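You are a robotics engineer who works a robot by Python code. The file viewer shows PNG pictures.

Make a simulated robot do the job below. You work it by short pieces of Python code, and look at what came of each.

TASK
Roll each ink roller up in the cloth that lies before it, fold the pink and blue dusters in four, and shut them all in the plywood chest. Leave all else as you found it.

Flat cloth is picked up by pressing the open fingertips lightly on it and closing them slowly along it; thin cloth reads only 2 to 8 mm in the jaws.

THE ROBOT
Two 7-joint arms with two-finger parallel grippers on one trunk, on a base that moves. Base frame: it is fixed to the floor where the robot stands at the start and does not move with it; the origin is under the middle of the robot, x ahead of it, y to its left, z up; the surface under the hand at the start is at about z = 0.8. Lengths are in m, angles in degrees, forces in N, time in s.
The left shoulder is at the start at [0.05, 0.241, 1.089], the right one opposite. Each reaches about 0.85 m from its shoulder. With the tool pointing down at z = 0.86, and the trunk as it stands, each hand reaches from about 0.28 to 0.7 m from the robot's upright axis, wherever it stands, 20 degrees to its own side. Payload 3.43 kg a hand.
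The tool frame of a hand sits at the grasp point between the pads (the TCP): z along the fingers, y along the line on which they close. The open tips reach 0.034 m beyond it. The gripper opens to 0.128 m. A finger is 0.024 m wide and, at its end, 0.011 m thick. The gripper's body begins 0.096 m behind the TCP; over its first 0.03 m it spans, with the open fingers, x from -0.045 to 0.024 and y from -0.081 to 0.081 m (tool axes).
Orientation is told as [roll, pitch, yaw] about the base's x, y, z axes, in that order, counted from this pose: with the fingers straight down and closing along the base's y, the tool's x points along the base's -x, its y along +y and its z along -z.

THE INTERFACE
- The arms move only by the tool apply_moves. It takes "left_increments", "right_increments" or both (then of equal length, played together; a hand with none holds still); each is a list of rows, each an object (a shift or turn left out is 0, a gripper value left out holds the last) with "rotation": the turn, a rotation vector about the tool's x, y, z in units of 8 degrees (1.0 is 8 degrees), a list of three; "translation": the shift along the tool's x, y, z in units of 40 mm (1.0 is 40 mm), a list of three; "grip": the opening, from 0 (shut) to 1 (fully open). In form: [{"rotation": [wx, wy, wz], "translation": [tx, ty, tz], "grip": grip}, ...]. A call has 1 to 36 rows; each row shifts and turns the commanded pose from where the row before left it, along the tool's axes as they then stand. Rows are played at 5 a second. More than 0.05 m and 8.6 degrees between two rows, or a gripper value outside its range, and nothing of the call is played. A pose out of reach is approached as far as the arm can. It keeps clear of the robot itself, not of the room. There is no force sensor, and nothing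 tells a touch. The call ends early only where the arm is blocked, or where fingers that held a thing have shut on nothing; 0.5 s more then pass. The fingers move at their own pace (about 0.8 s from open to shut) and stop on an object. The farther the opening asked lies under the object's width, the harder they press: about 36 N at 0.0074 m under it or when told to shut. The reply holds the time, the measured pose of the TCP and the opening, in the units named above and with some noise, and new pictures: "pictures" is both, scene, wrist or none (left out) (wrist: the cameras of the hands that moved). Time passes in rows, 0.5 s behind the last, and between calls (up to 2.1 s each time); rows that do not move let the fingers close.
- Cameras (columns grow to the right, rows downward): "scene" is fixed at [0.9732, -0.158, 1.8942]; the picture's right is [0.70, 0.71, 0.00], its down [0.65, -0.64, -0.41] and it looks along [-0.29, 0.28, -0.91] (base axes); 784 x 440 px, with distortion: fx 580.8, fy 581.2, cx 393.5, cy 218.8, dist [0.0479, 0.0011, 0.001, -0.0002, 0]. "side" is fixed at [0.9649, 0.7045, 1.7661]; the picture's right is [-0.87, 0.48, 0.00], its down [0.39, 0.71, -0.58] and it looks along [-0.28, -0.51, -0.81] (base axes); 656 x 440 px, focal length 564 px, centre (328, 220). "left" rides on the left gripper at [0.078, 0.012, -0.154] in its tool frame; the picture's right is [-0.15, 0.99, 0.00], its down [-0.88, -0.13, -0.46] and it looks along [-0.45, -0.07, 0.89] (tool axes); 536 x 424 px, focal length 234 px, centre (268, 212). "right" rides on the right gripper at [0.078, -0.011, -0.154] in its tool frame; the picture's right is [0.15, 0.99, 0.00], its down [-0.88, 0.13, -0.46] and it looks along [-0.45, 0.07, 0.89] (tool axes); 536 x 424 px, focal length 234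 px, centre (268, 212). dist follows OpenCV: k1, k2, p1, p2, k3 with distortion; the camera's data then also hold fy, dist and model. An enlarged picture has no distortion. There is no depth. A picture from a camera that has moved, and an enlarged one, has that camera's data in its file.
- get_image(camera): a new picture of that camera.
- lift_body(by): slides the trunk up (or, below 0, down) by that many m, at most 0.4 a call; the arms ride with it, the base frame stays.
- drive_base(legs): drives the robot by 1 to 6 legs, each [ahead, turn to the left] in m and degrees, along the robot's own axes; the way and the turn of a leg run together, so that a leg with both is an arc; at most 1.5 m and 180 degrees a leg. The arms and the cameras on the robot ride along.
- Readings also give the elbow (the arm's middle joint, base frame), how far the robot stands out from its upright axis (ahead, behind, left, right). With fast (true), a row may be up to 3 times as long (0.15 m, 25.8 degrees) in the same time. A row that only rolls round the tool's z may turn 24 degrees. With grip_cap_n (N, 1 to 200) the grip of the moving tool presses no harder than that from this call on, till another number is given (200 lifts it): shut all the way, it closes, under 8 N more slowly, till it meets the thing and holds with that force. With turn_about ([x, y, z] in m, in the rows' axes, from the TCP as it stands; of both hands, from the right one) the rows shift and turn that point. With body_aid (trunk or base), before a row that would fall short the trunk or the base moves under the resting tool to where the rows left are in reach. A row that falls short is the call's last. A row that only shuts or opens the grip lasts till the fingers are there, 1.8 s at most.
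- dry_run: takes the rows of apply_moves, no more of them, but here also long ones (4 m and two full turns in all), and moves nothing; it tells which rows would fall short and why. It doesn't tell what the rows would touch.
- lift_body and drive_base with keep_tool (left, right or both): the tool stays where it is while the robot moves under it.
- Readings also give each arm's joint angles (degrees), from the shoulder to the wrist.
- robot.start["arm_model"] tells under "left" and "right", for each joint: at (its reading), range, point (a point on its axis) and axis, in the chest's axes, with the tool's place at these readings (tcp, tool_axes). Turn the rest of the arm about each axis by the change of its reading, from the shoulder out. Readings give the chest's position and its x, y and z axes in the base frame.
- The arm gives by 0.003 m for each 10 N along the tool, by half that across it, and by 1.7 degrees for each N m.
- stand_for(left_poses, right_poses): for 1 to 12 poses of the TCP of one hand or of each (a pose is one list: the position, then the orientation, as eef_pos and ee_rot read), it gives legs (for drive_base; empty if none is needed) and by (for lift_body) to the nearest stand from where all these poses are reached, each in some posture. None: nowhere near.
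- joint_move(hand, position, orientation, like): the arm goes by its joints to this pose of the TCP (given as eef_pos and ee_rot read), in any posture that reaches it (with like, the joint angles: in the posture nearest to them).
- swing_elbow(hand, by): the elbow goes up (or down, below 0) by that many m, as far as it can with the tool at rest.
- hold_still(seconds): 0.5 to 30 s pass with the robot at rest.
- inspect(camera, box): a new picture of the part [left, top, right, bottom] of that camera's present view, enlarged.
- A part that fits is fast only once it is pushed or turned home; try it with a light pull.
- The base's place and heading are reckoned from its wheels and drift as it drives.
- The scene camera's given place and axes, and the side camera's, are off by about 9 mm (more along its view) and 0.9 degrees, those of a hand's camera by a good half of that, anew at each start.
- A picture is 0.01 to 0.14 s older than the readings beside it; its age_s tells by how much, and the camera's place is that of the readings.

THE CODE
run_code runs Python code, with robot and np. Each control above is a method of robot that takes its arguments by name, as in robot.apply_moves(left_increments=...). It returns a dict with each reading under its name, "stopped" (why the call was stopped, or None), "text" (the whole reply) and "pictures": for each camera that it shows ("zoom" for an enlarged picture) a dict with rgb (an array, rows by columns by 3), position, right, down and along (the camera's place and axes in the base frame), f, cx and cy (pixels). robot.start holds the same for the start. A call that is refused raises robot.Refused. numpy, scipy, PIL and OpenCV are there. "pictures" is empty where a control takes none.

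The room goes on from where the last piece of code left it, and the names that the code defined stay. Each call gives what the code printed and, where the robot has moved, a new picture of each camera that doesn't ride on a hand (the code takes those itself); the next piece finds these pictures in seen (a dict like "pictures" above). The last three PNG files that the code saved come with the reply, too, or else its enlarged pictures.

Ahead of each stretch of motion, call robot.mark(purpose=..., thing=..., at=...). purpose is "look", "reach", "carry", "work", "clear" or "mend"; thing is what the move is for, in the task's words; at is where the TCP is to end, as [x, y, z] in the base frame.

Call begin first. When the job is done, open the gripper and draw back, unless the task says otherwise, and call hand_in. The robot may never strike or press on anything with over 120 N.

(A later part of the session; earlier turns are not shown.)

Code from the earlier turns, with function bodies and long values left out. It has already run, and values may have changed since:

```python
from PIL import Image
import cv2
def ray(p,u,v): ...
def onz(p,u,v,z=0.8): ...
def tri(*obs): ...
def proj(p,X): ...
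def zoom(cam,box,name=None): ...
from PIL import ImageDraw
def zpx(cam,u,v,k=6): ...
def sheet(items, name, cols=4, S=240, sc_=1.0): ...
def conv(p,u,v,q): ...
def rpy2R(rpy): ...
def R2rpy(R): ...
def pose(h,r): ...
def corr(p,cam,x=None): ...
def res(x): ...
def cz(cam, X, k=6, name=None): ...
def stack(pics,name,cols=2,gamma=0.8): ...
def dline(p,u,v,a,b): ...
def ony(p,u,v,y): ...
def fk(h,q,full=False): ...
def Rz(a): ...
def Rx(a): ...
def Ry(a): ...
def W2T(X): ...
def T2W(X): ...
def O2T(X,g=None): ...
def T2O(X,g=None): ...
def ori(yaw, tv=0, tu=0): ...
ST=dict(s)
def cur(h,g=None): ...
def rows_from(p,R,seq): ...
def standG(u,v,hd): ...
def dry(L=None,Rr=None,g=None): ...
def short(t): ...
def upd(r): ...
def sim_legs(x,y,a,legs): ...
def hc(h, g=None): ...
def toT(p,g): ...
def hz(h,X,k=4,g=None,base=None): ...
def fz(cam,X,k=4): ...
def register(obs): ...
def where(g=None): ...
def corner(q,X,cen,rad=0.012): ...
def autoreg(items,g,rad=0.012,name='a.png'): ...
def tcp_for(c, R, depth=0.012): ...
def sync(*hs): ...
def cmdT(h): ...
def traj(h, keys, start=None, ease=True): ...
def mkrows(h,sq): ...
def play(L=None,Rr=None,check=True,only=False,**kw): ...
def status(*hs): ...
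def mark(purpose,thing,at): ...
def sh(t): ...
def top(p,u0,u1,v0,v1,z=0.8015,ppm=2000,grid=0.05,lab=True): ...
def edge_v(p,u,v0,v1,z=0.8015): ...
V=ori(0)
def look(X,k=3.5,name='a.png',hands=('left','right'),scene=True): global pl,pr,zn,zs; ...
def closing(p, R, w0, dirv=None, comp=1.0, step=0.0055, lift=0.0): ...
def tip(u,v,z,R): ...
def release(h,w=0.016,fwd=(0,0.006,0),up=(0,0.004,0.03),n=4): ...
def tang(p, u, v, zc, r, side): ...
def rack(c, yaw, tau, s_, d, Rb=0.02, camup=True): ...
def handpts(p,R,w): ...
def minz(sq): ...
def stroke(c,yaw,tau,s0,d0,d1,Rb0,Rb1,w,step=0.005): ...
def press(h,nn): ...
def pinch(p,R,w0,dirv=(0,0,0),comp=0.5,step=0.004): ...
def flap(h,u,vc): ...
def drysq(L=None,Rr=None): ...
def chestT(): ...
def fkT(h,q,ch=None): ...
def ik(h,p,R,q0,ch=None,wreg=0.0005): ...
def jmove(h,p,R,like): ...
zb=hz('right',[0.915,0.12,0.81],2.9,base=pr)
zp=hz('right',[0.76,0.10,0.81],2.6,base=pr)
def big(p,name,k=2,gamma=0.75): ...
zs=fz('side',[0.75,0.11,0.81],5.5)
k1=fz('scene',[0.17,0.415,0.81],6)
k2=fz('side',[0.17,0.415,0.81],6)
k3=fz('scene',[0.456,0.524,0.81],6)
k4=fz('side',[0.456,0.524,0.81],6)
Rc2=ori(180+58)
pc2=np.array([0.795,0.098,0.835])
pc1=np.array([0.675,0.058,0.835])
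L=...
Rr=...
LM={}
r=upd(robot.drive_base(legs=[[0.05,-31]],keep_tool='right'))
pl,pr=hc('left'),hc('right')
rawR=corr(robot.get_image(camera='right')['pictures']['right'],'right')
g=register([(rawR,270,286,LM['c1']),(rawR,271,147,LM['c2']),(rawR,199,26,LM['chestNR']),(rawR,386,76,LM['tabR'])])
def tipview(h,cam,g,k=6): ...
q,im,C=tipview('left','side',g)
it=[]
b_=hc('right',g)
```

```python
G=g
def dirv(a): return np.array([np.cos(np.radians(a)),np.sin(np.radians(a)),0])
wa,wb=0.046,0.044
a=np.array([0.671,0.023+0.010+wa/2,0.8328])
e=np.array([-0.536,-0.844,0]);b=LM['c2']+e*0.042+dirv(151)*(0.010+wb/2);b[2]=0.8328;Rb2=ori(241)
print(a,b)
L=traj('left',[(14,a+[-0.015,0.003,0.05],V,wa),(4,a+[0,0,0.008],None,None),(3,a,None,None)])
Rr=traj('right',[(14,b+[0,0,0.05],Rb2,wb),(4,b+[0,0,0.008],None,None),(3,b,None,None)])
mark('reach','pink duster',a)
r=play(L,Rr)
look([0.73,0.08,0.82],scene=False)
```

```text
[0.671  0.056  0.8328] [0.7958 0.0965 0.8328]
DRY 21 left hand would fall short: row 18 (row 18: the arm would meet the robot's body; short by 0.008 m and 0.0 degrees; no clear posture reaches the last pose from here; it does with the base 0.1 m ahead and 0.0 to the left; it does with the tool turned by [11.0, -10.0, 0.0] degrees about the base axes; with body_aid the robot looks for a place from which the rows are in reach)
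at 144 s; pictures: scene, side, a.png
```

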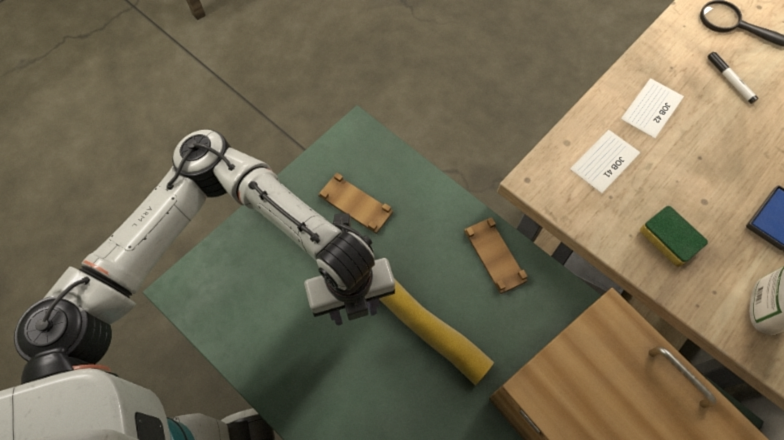

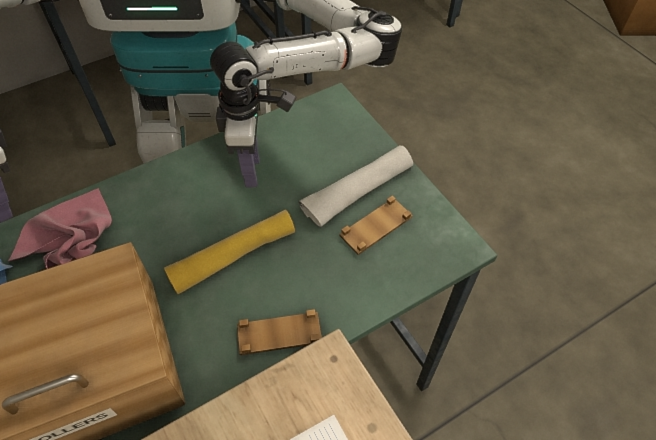

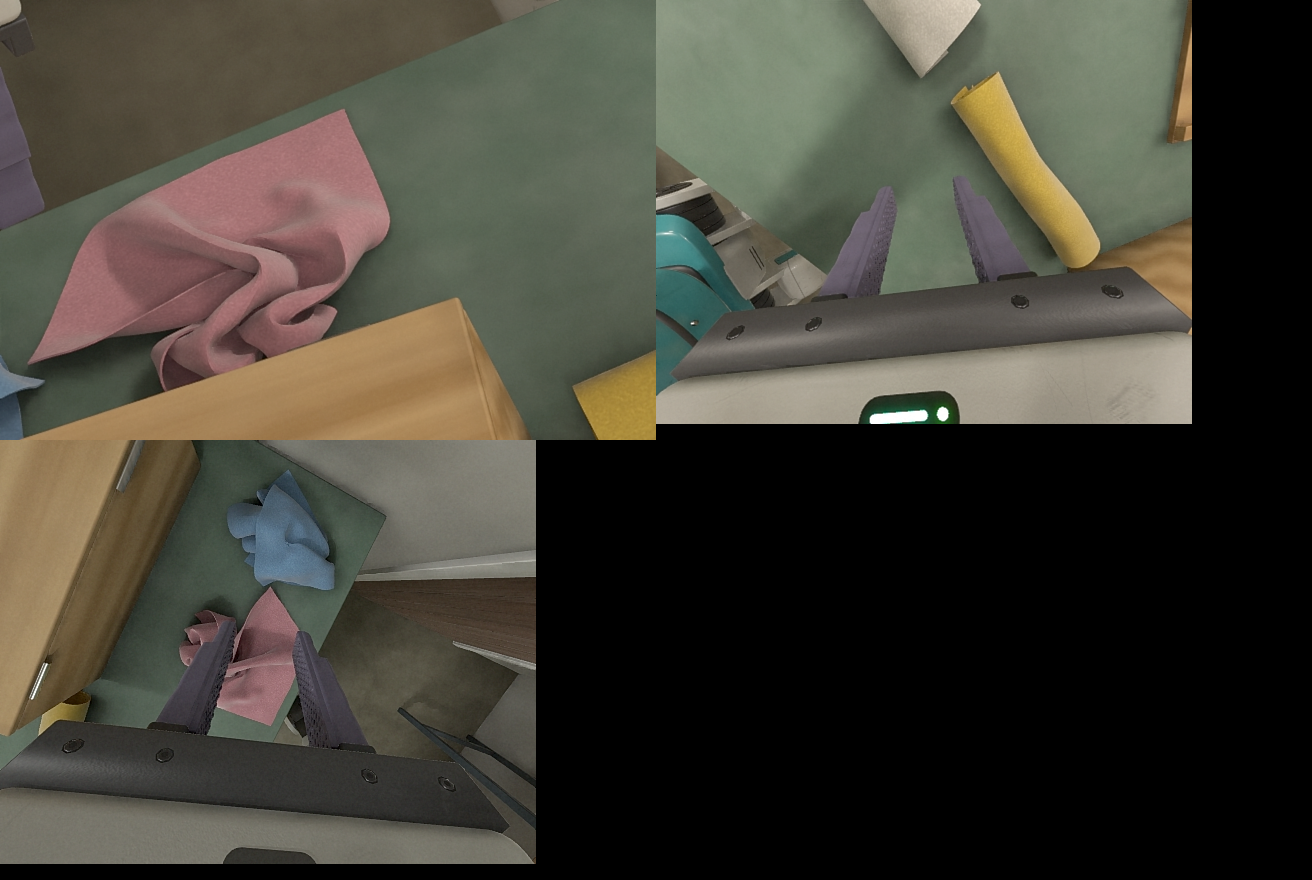

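```python
print('alone',drysq(L,None))
for tu in(3,5,8,12):
    Rl=ori(0,0,tu);at=tip(a[0],a[1],0.7988+0.012*np.sin(np.radians(tu))*0.7,Rl)
    L=traj('left',[(14,at+[-0.015,0.003,0.05],Rl,wa),(4,at+[0,0,0.008],None,None),(3,at,None,None)])
    print(tu,drysq(L+pinch(at,Rl,wa),Rr+pinch(b,Rb2,wb)))
```

```text
alone left hand would fall short: row 18 (row 18: the arm would meet the robot's body; short by 0.008 m and 0.0 degrees)
3 every row is in reach
5 every row is in reach
8 every row is in reach
12 every row is in reach
at 144 s; pictures: scene, side
```

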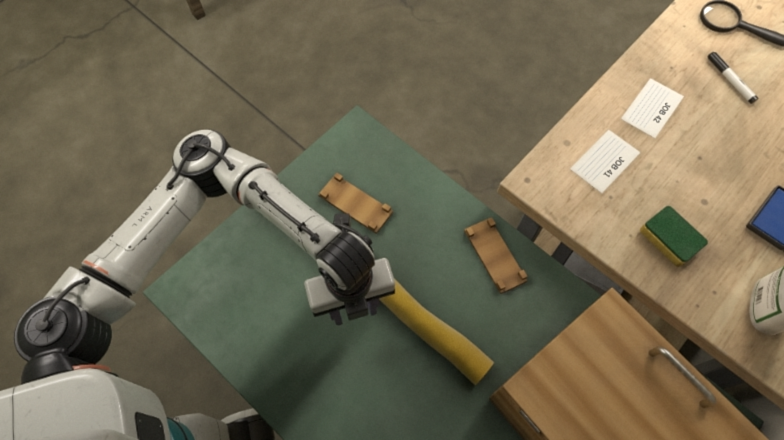

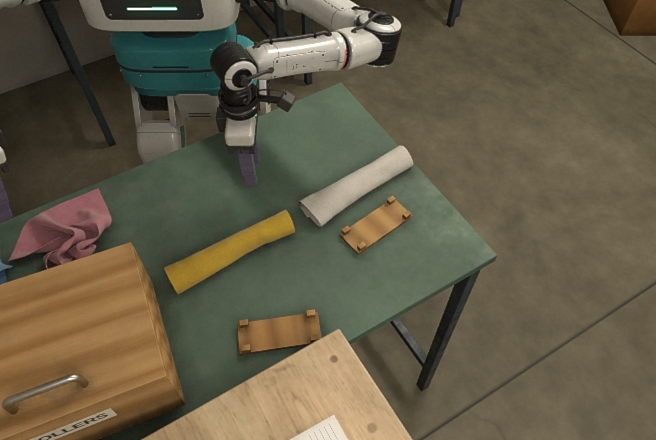

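```python
Rl=ori(0,0,4);at=tip(a[0],a[1],0.7992,Rl)
L=traj('left',[(14,at+[-0.015,0.003,0.05],Rl,wa),(4,at+[0,0,0.008],None,None),(3,at,None,None)])
mark('reach','pink duster',at)
r=play(L,Rr)
look([0.73,0.08,0.82],scene=False)
```

```text
left [0.6684 0.0551 0.8361] err mm [-0.2 -0.9  3. ] deg [-0.1 -0.1 -0.3] w 0.0461 elbow [0.36 0.12 1.06] q [ 85 -14 -86  61  82 -88  16]
right [0.7951 0.0965 0.8357] err mm [-0.7  0.1  2.9] deg [ 0.2 -0.3  0. ] w 0.0444 elbow [ 0.82 -0.2   1.09] q [  89   38  -92   78   90  -87 -142]
at 149 s; pictures: scene, side, a.png
```

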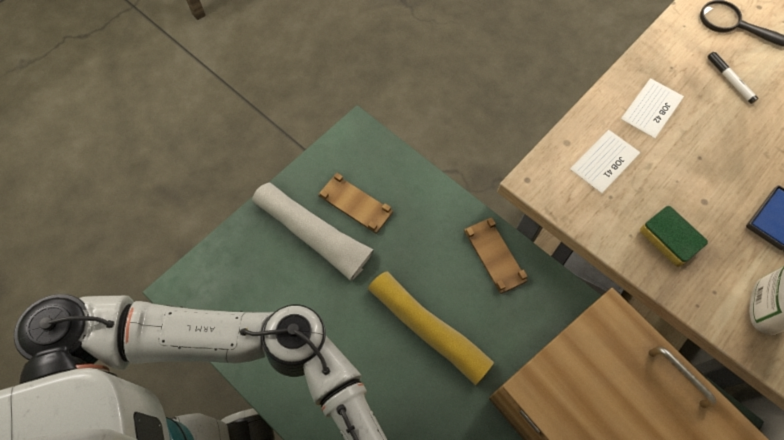

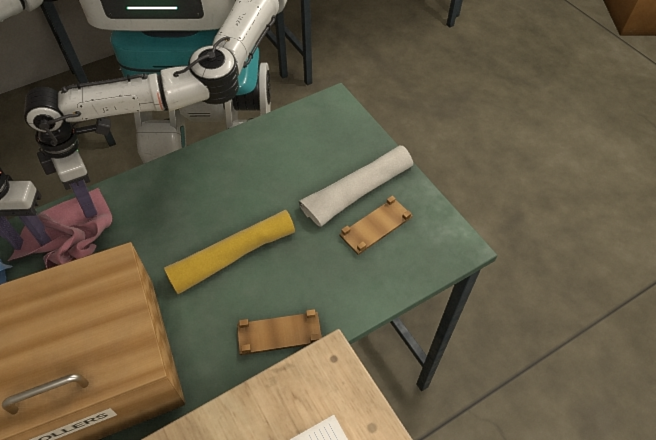

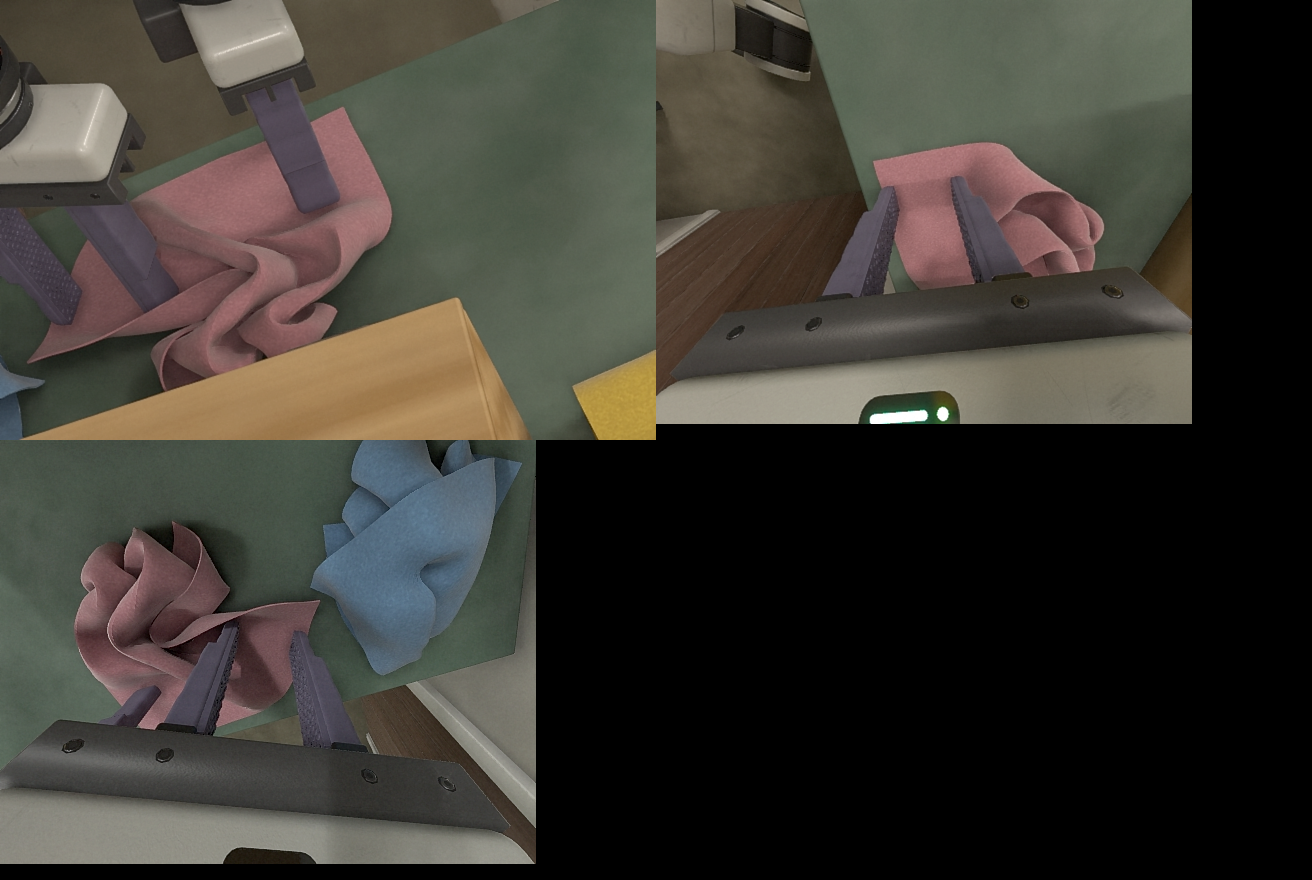

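```python
blueV1=zb;blueV2=hz('right',[0.915,0.12,0.81],2.0,base=pr)
mark('work','pink duster',at+[0,0,0.04])
r=play(pinch(at,Rl,wa,[0,1,0],0.3),pinch(b,Rb2,wb,dirv(151),0.0))
a1_,b1_=cmdT('left')[0],cmdT('right')[0]
r=play(traj('left',[(5,a1_+[-0.012,0.005,0.045],None,None)]),traj('right',[(5,b1_+[0.002,-0.008,0.045],ori(225),None)]))
look([0.73,0.08,0.84],scene=False)
```

```text
left [0.6685 0.061  0.8362] err mm [-0.1 -1.6  2. ] deg [-0.2  0.1 -0.1] w 0.0026 elbow [0.36 0.12 1.06] q [ 85 -14 -86  60  82 -88  14]
right [0.7957 0.0971 0.8358] err mm [-0.1  0.6  1.9] deg [0.3 0.2 0.1] w 0.0024 elbow [ 0.82 -0.2   1.08] q [  89   38  -92   78   90  -87 -142]
left [0.656  0.0663 0.8797] err mm [-0.6 -1.3  0.5] deg [-0.1  0.2 -0.1] w 0.0026 elbow [0.35 0.13 1.08] q [ 88 -11 -83  65  84 -92  16]
right [0.7965 0.0877 0.8791] err mm [-1.3 -0.7  0.2] deg [0.1 0.1 0.2] w 0.0024 elbow [ 0.83 -0.21  1.1 ] q [  93   40  -90   80   92  -92 -126]
at 160 s; pictures: scene, side, a.png
```

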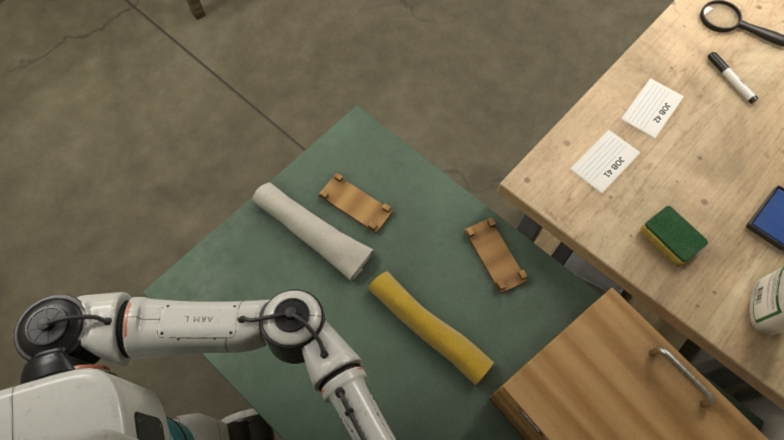

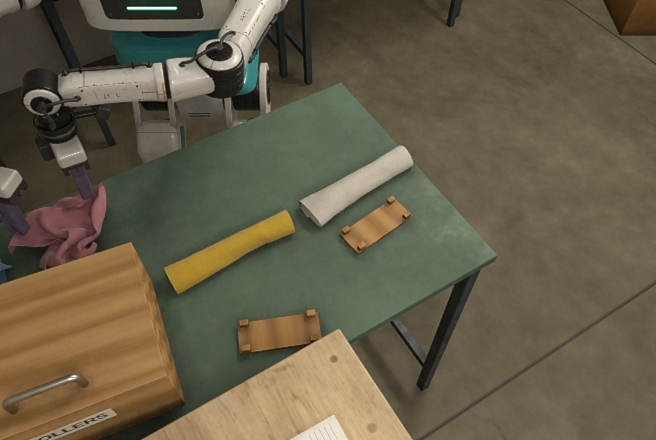

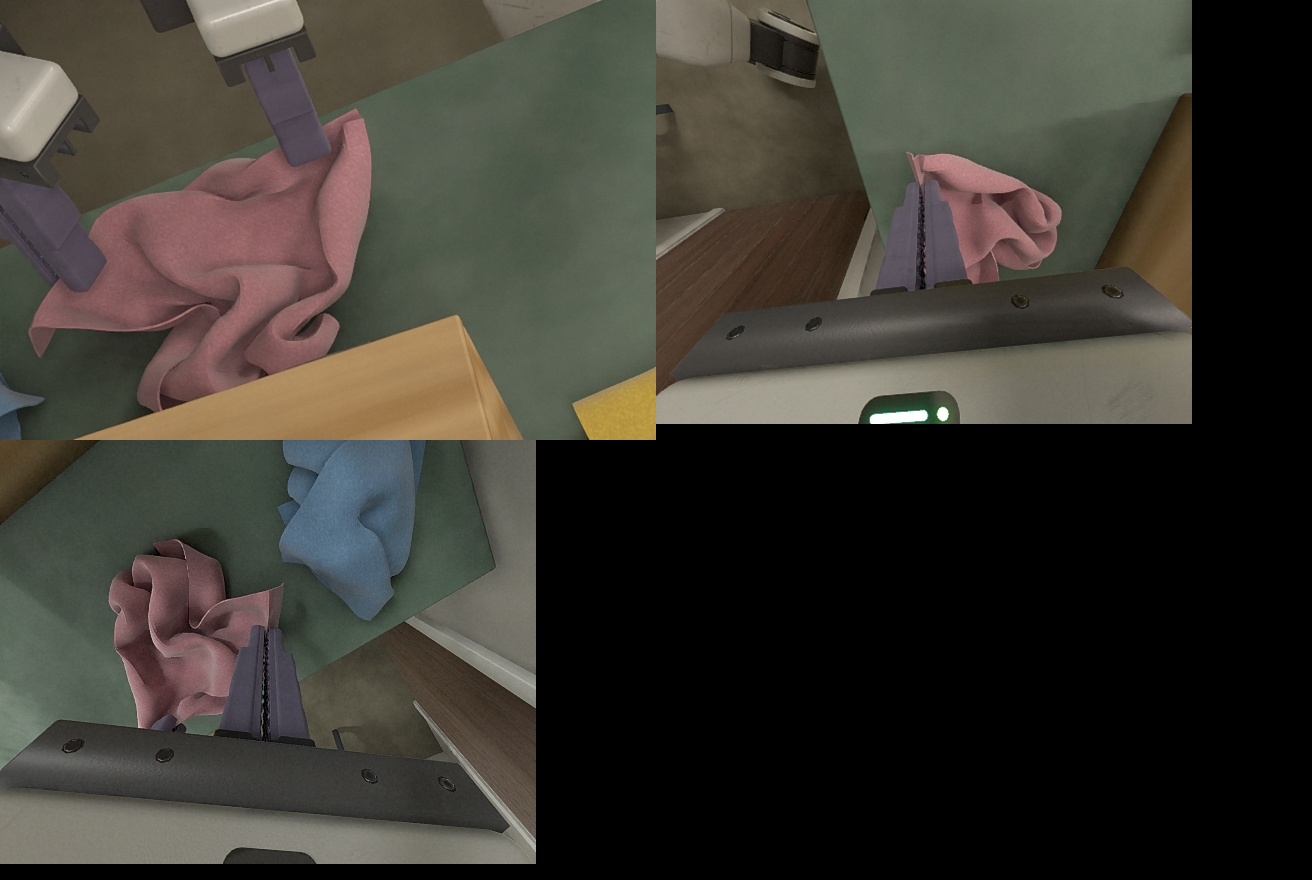

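```python
V2=ori(180)
L=traj('left',[(7,[0.57,0.10,0.98],ori(0,0,2),None),(9,[0.405,0.19,1.07],V,None)])
Rr=traj('right',[(7,[0.73,0.105,0.98],ori(192),None),(9,[0.575,0.19,1.07],V2,None)])
mark('carry','pink duster',L[-1][0])
r=play(L,Rr)
look([0.49,0.19,0.93],2.6)
```

```text
left [0.4047 0.1889 1.0704] err mm [-0.3 -1.1  0.4] deg [-0.1  0.2 -0.1] w 0.0026 elbow [0.12 0.19 1.22] q [ 120   33  -89   93  116 -105    4]
right [0.5742 0.1895 1.0698] err mm [-0.8 -0.5 -0.2] deg [-0.1  0.1  0.1] w 0.0024 elbow [ 0.67 -0.08  1.21] q [ 112    0  -84   51  105 -108  -66]
at 165 s; pictures: scene, side, a.png
```

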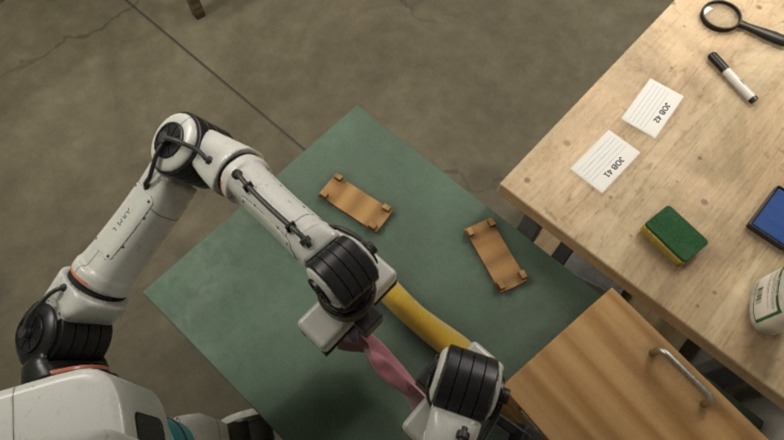

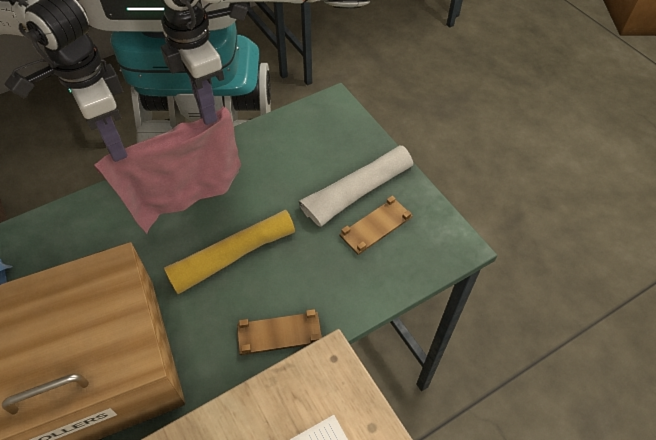

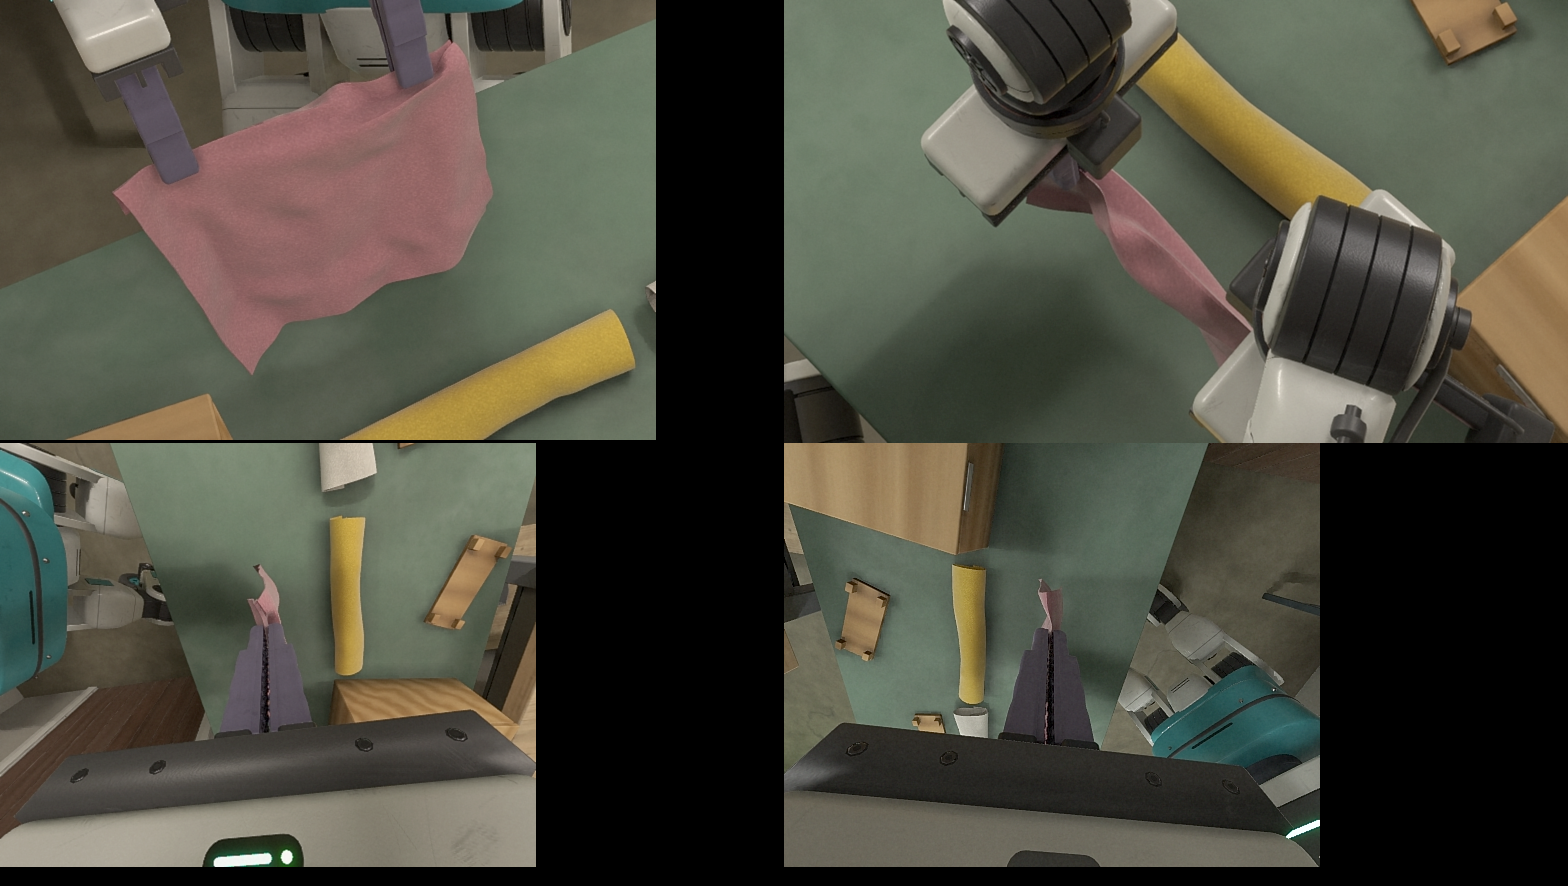

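```python
def front(p,u0,u1,z0,z1,v,ppm=2000,grid=0.05):
    Wd,H=int((u1-u0)*ppm),int((z1-z0)*ppm)
    U,Zz=np.meshgrid(u0+(np.arange(Wd)+.5)/ppm,z1-(np.arange(H)+.5)/ppm)
    X=np.stack([U.ravel(),np.full(U.size,v),Zz.ravel()],1);uv=(proj(p,X)-0.5).reshape(H,Wd,2).astype(np.float32)
    im=Image.fromarray(cv2.remap(p['rgb'],uv[...,0],uv[...,1],cv2.INTER_CUBIC));d=ImageDraw.Draw(im)
    for u in np.arange(np.ceil(u0/grid-1e-9)*grid,u1,grid):
        for z in np.arange(np.ceil(z0/grid-1e-9)*grid,z1,grid):
            x,y=(u-u0)*ppm,(z1-z)*ppm;d.line([x-3,y,x+3,y],fill='cyan');d.line([x,y-3,x,y+3],fill='cyan')
        d.text(((u-u0)*ppm+2,2),f'{u:.2f}',fill='white')
    for z in np.arange(np.ceil(z0/grid-1e-9)*grid,z1,grid): d.text((2,(z1-z)*ppm-11),f'{z:.2f}',fill='white')
    return im
front(zs,0.32,0.68,0.78,1.1,0.19).save('a.png')
z1=hz('left',[0.38,0.19,0.97],4,base=pl);z2=hz('right',[0.61,0.19,0.97],4,base=pr);stack([z1,z2],'b.png')
print('bottom R corner',tri((zs,252,374),(pr,1041-784,579-443)),'bottom L',tri((zs,492,193),(pl,257,566-443)))
```

```text
bottom R corner (array([0.5872, 0.2068, 0.8192]), [0.0011506449440892945, 0.00115064494408922]) bottom L (array([0.3622, 0.1805, 0.8735]), [0.0015113374011808689, 0.0015113374011808576])
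at 165 s; pictures: a.png, b.png
```

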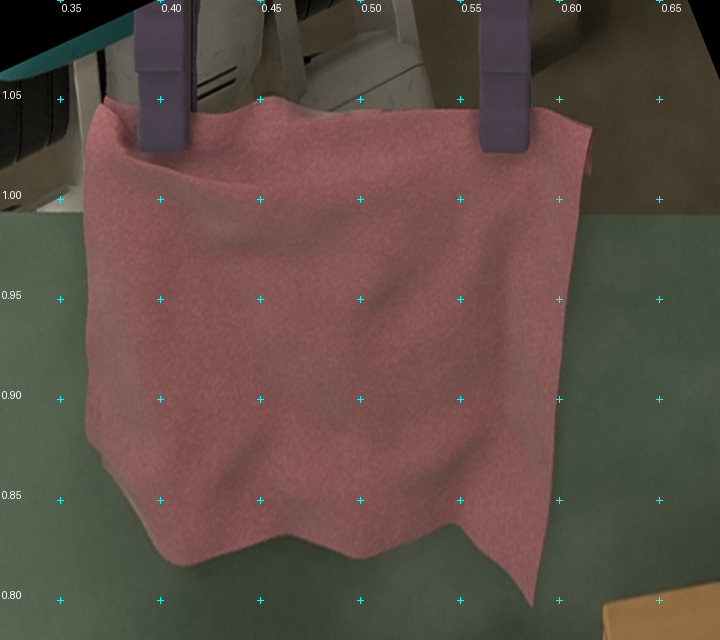

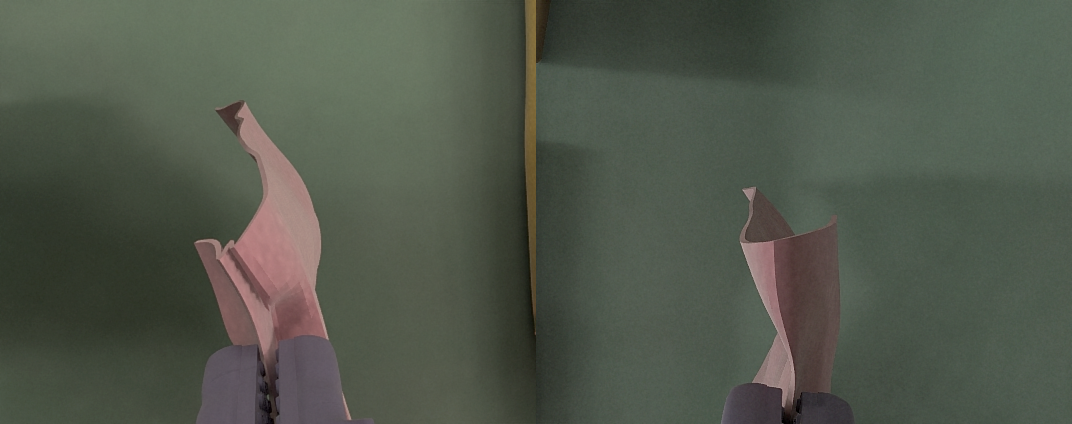

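```python
def two(keys,uL,uR):
    out=[]
    for h,u,yaw in(('left',uL,0),('right',uR,180)):
        out.append(traj(h,[(n,tip(u,v,z,ori(yaw,tv)),ori(yaw,tv),w) for n,v,z,tv,w in keys]))
    return out
uL,uR=0.4035,0.5765
L,Rr=two([(6,0.245,1.03,12,None),(4,0.215,1.005,10,None),(4,0.155,0.98,6,None),(5,0.08,0.925,0,None),(6,0.015,0.868,-8,None)],uL,uR)
mark('work','pink duster',L[-1][0])
r=play(L,Rr)
look([0.49,0.12,0.82],3.2)
top(zs,0.32,0.68,-0.02,0.3,0.802,2000,0.02).save('b.png')
```

```text
left [0.4027 0.0191 0.9016] err mm [-0.8 -0.6 -0.1] deg [ 0.   0.1 -0.1] w 0.0029 elbow [0.15 0.21 1.16] q [105  29 -94 126 109 -80  36]
right [0.5752 0.0194 0.9022] err mm [-1.3 -0.3  0.5] deg [ 0.   0.2 -0.2] w 0.0024 elbow [ 0.79 -0.16  1.14] q [100  28 -92 108 105 -94 -40]
at 171 s; pictures: scene, side, a.png, b.png
```

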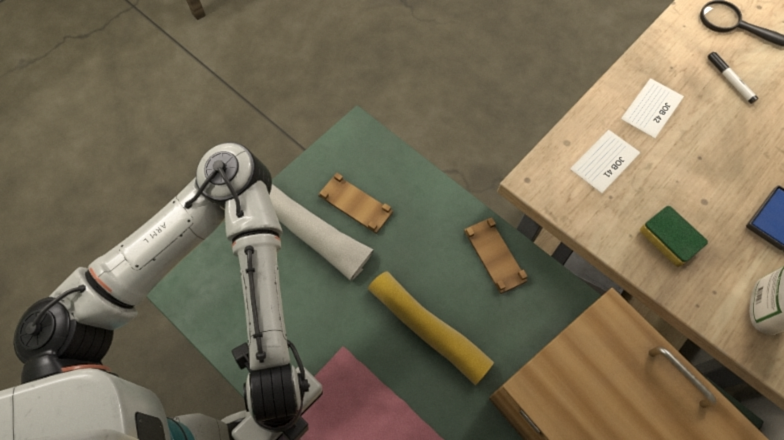

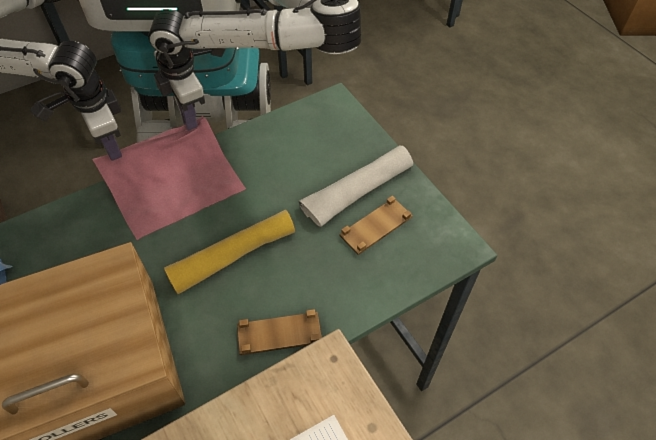

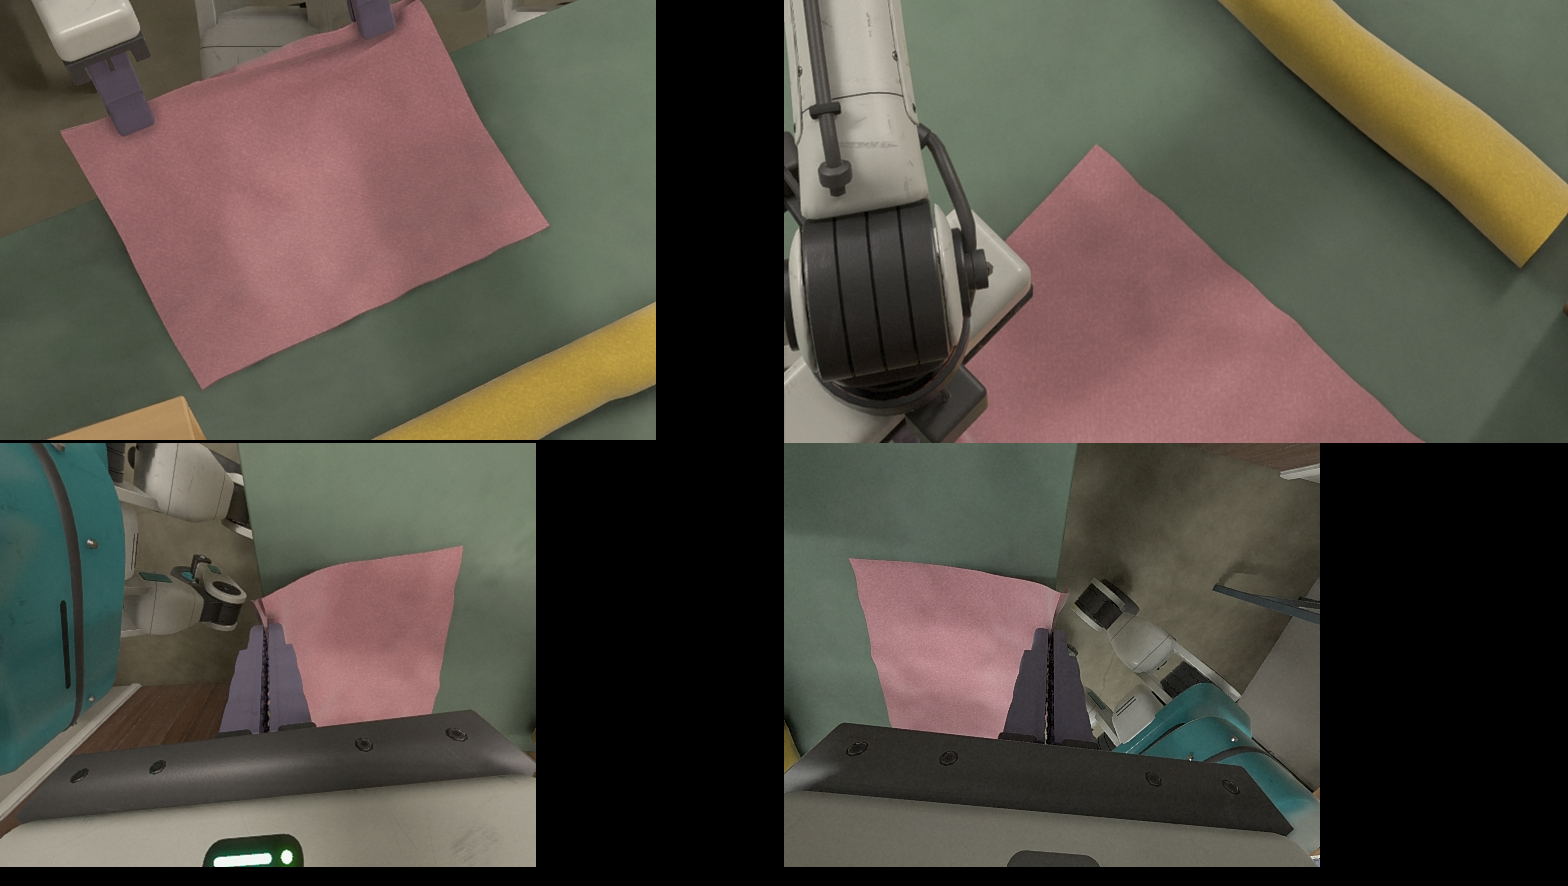

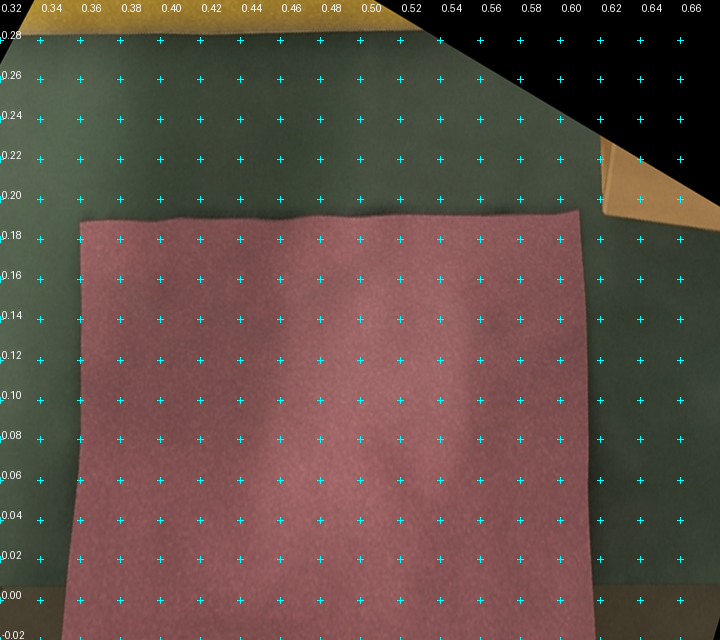

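```python
def two2(keys):
    out=[]
    for i,(h,yaw) in enumerate((('left',0),('right',180))):
        out.append(traj(h,[(n,tip(uv[i][0],uv[i][1],z,ori(yaw,tv)),ori(yaw,tv),w) for n,uv,z,tv,w in keys]))
    return out
L,Rr=two2([(5,((0.399,0.065),(0.572,0.068)),0.880,-12,None),(5,((0.395,0.122),(0.568,0.127)),0.855,-20,None),(5,((0.394,0.156),(0.567,0.161)),0.816,-20,None)])
mark('work','pink duster',L[-1][0])
r=play(L,Rr)
look([0.49,0.13,0.82],3.2)
stack([top(pl,0.32,0.5,0.02,0.24,0.803,2500,0.02),top(pr,0.5,0.68,0.02,0.24,0.803,2500,0.02)],'b.png')
```

```text
left [0.3935 0.1671 0.8479] err mm [-0.5 -0.5 -0. ] deg [ 0.2 -0.  -0.2] w 0.0029 elbow [0.1  0.22 1.1 ] q [ 93  40 -97  98 111 -85  -3]
right [0.5659 0.172  0.8485] err mm [-1.1 -0.7  0.6] deg [ 0.1  0.1 -0.1] w 0.0024 elbow [ 0.64 -0.04  1.09] q [  91   -9  -97   40  102 -104  -71]
at 174 s; pictures: scene, side, a.png, b.png
```

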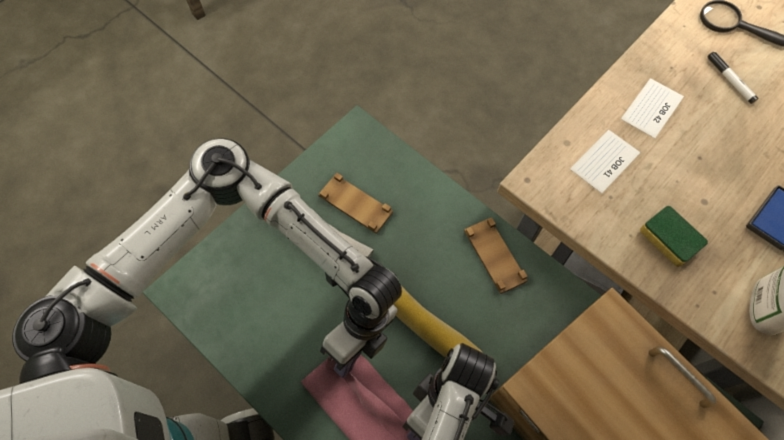

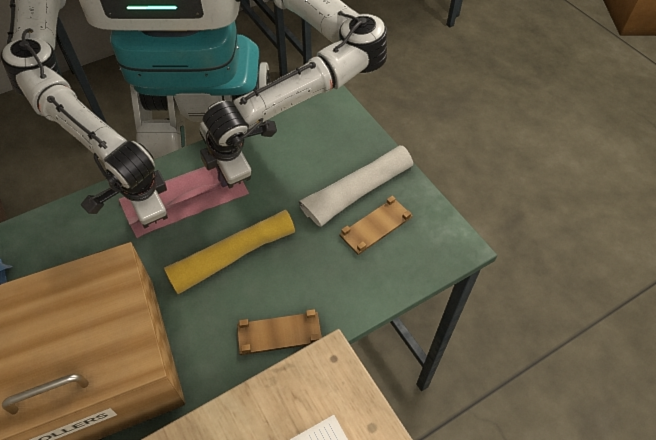

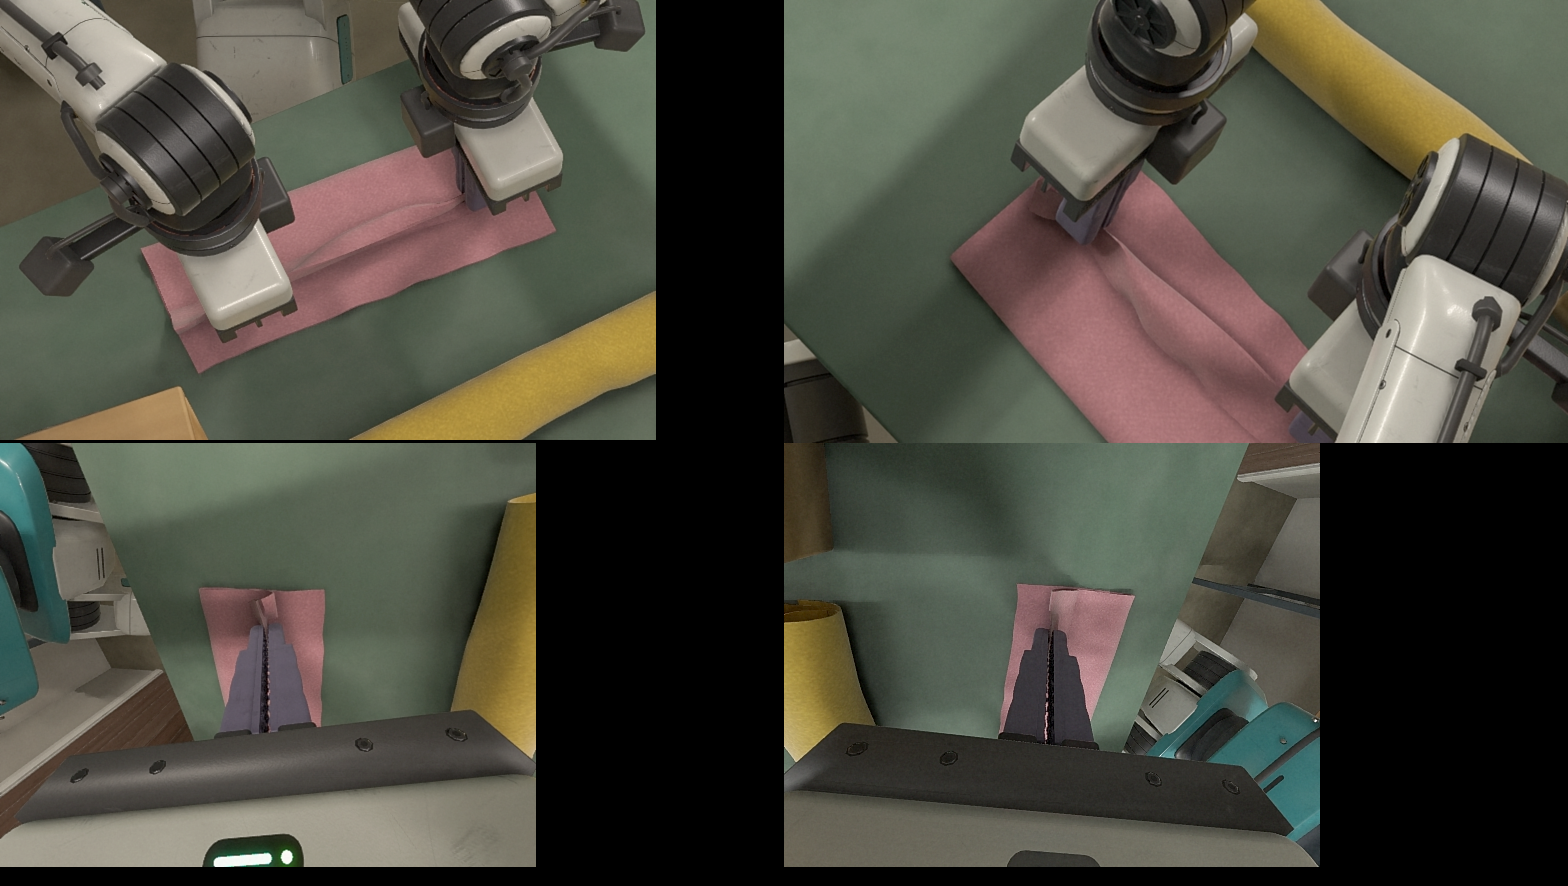

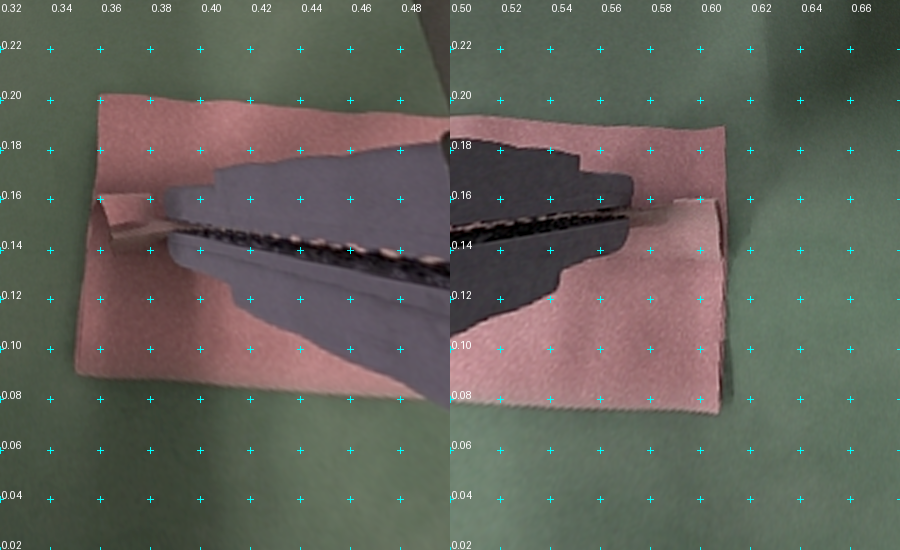

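```python
def relbrush(h,d,w=0.016,fw=0.032,up=0.035):
    p,R=cmdT(h);d=np.array(d,float)
    sq=[(p+d*0.001,R,w),(p+d*0.004,R,w)]
    return sq+traj(h,[(4,p+d*fw*0.8+[0,0,0.001],None,None),(3,p+d*fw+[0,0,up],None,None)],start=sq[-1])
L=relbrush('left',[0,1,0],fw=0.04);Rr=relbrush('right',[0,1,0],fw=0.034)
p,R=cmdT('right')
Rr=[(p+[0,0.001,0],R,0.016),(p+[0,0.004,0],R,0.016)];Rr+=traj('right',[(4,tip(0.567,0.19,0.816,ori(180,-13)),ori(180,-13),None),(3,tip(0.567,0.198,0.85,ori(180,-10)),ori(180,-10),None)],start=Rr[-1])
mark('clear','pink duster',L[-1][0])
r=play(L,Rr)
look([0.49,0.14,0.82],3.2)
stack([top(pl,0.32,0.5,0.02,0.24,0.803,2500,0.02),top(pr,0.5,0.68,0.02,0.24,0.803,2500,0.02)],'b.png')
```

```text
left [0.3934 0.2066 0.8835] err mm [-0.6 -1.   0.6] deg [ 0.2 -0.  -0.2] w 0.0158 elbow [0.1  0.22 1.11] q [ 96  39 -96  90 114 -91  -9]
right [0.5652 0.2035 0.8842] err mm [-1.8 -0.4  0.7] deg [-0.1 -0.2  0. ] w 0.0163 elbow [ 0.65 -0.04  1.12] q [ 96  -7 -98  45 104 -98 -70]
at 177 s; pictures: scene, side, a.png, b.png
```

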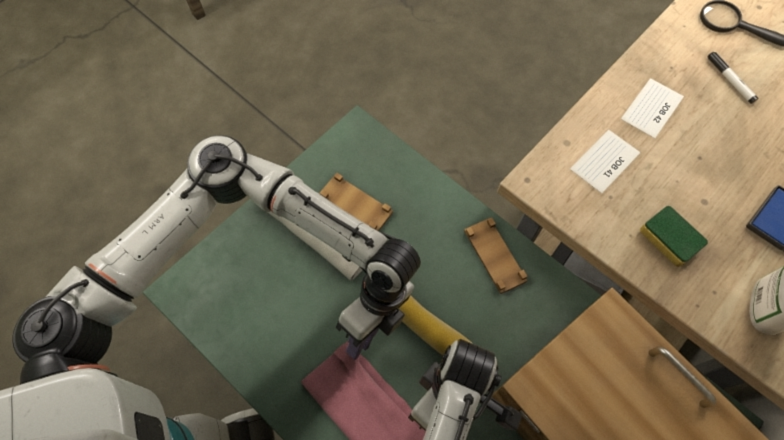

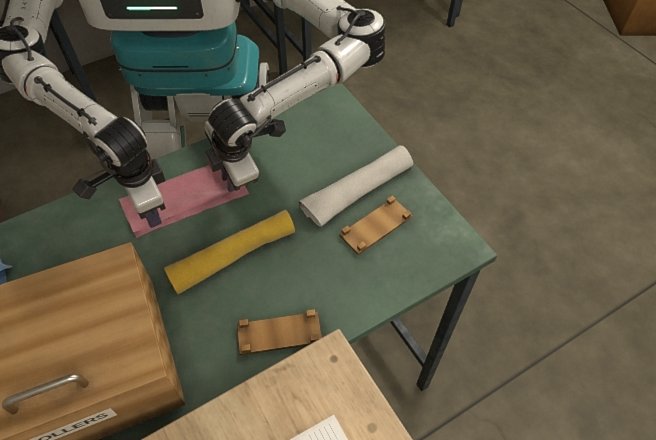

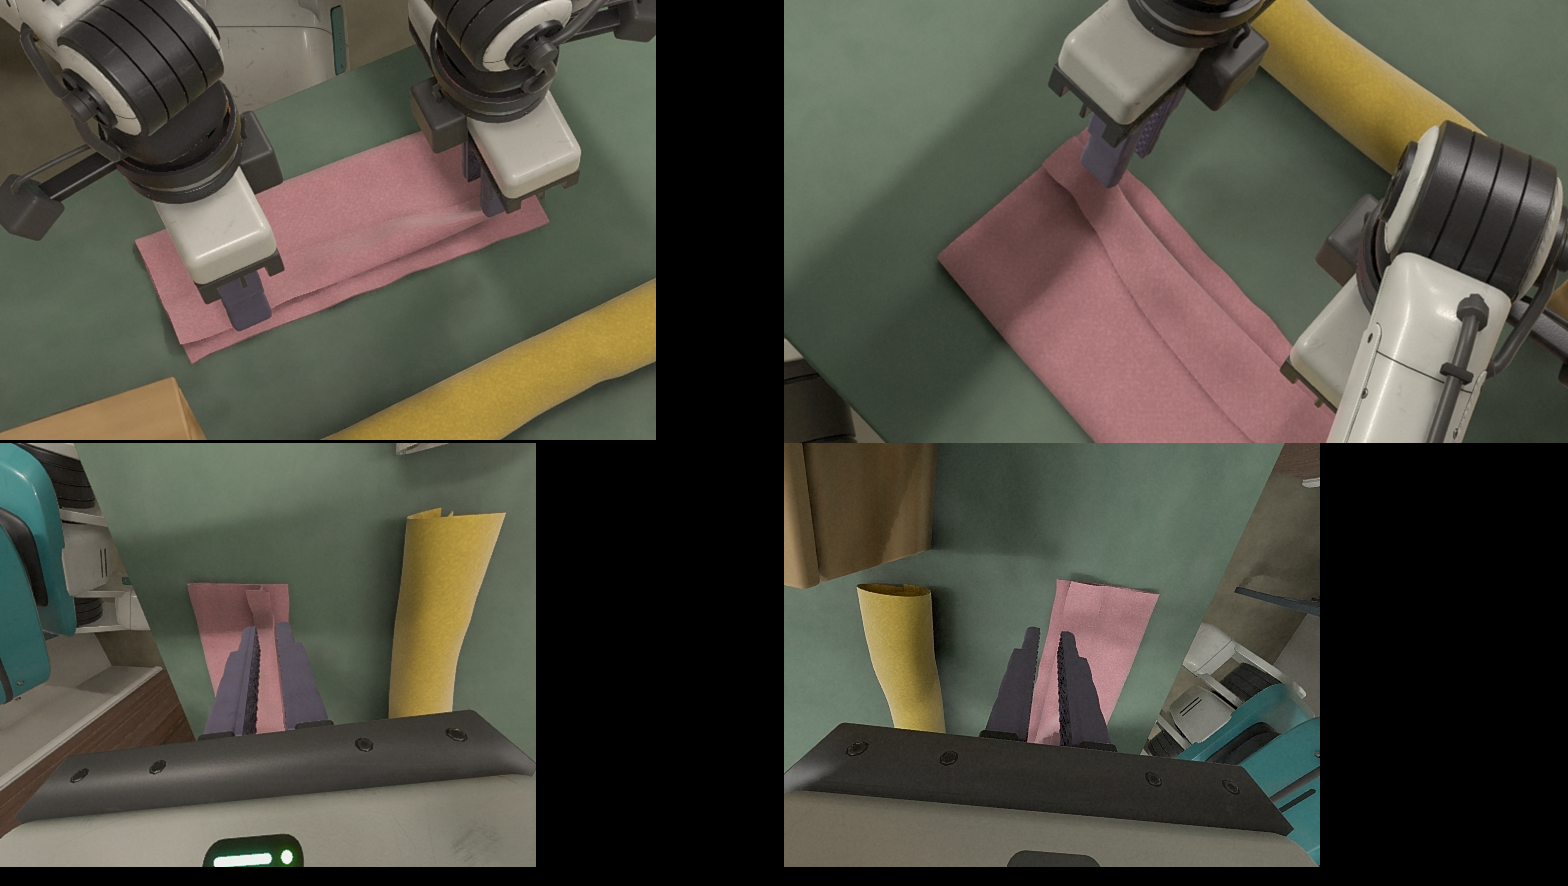

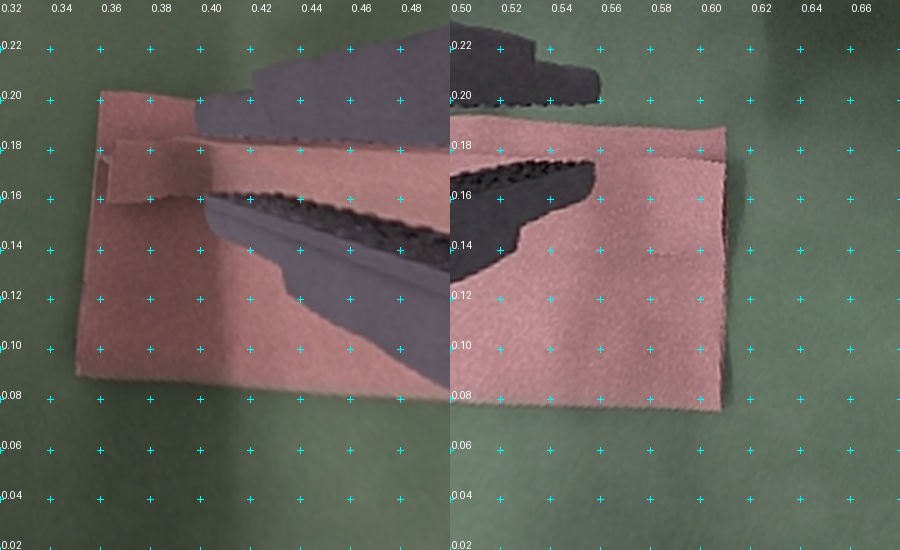

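```python
z1=hz('left',[0.36,0.145,0.805],4,base=pl);z2=hz('right',[0.60,0.135,0.805],4,base=pr)
z3=fz('side',[0.58,0.135,0.805],6);z4=fz('scene',[0.40,0.14,0.805],6)
stack([z1,z2,z3,z4],'a.png',gamma=0.9)
stack([top(zn,0.33,0.64,0.04,0.24,0.805,2500,0.02),top(zs,0.33,0.64,0.04,0.24,0.805,2500,0.02)],'b.png',gamma=0.9)
```

```text
at 177 s; pictures: a.png, b.png
```

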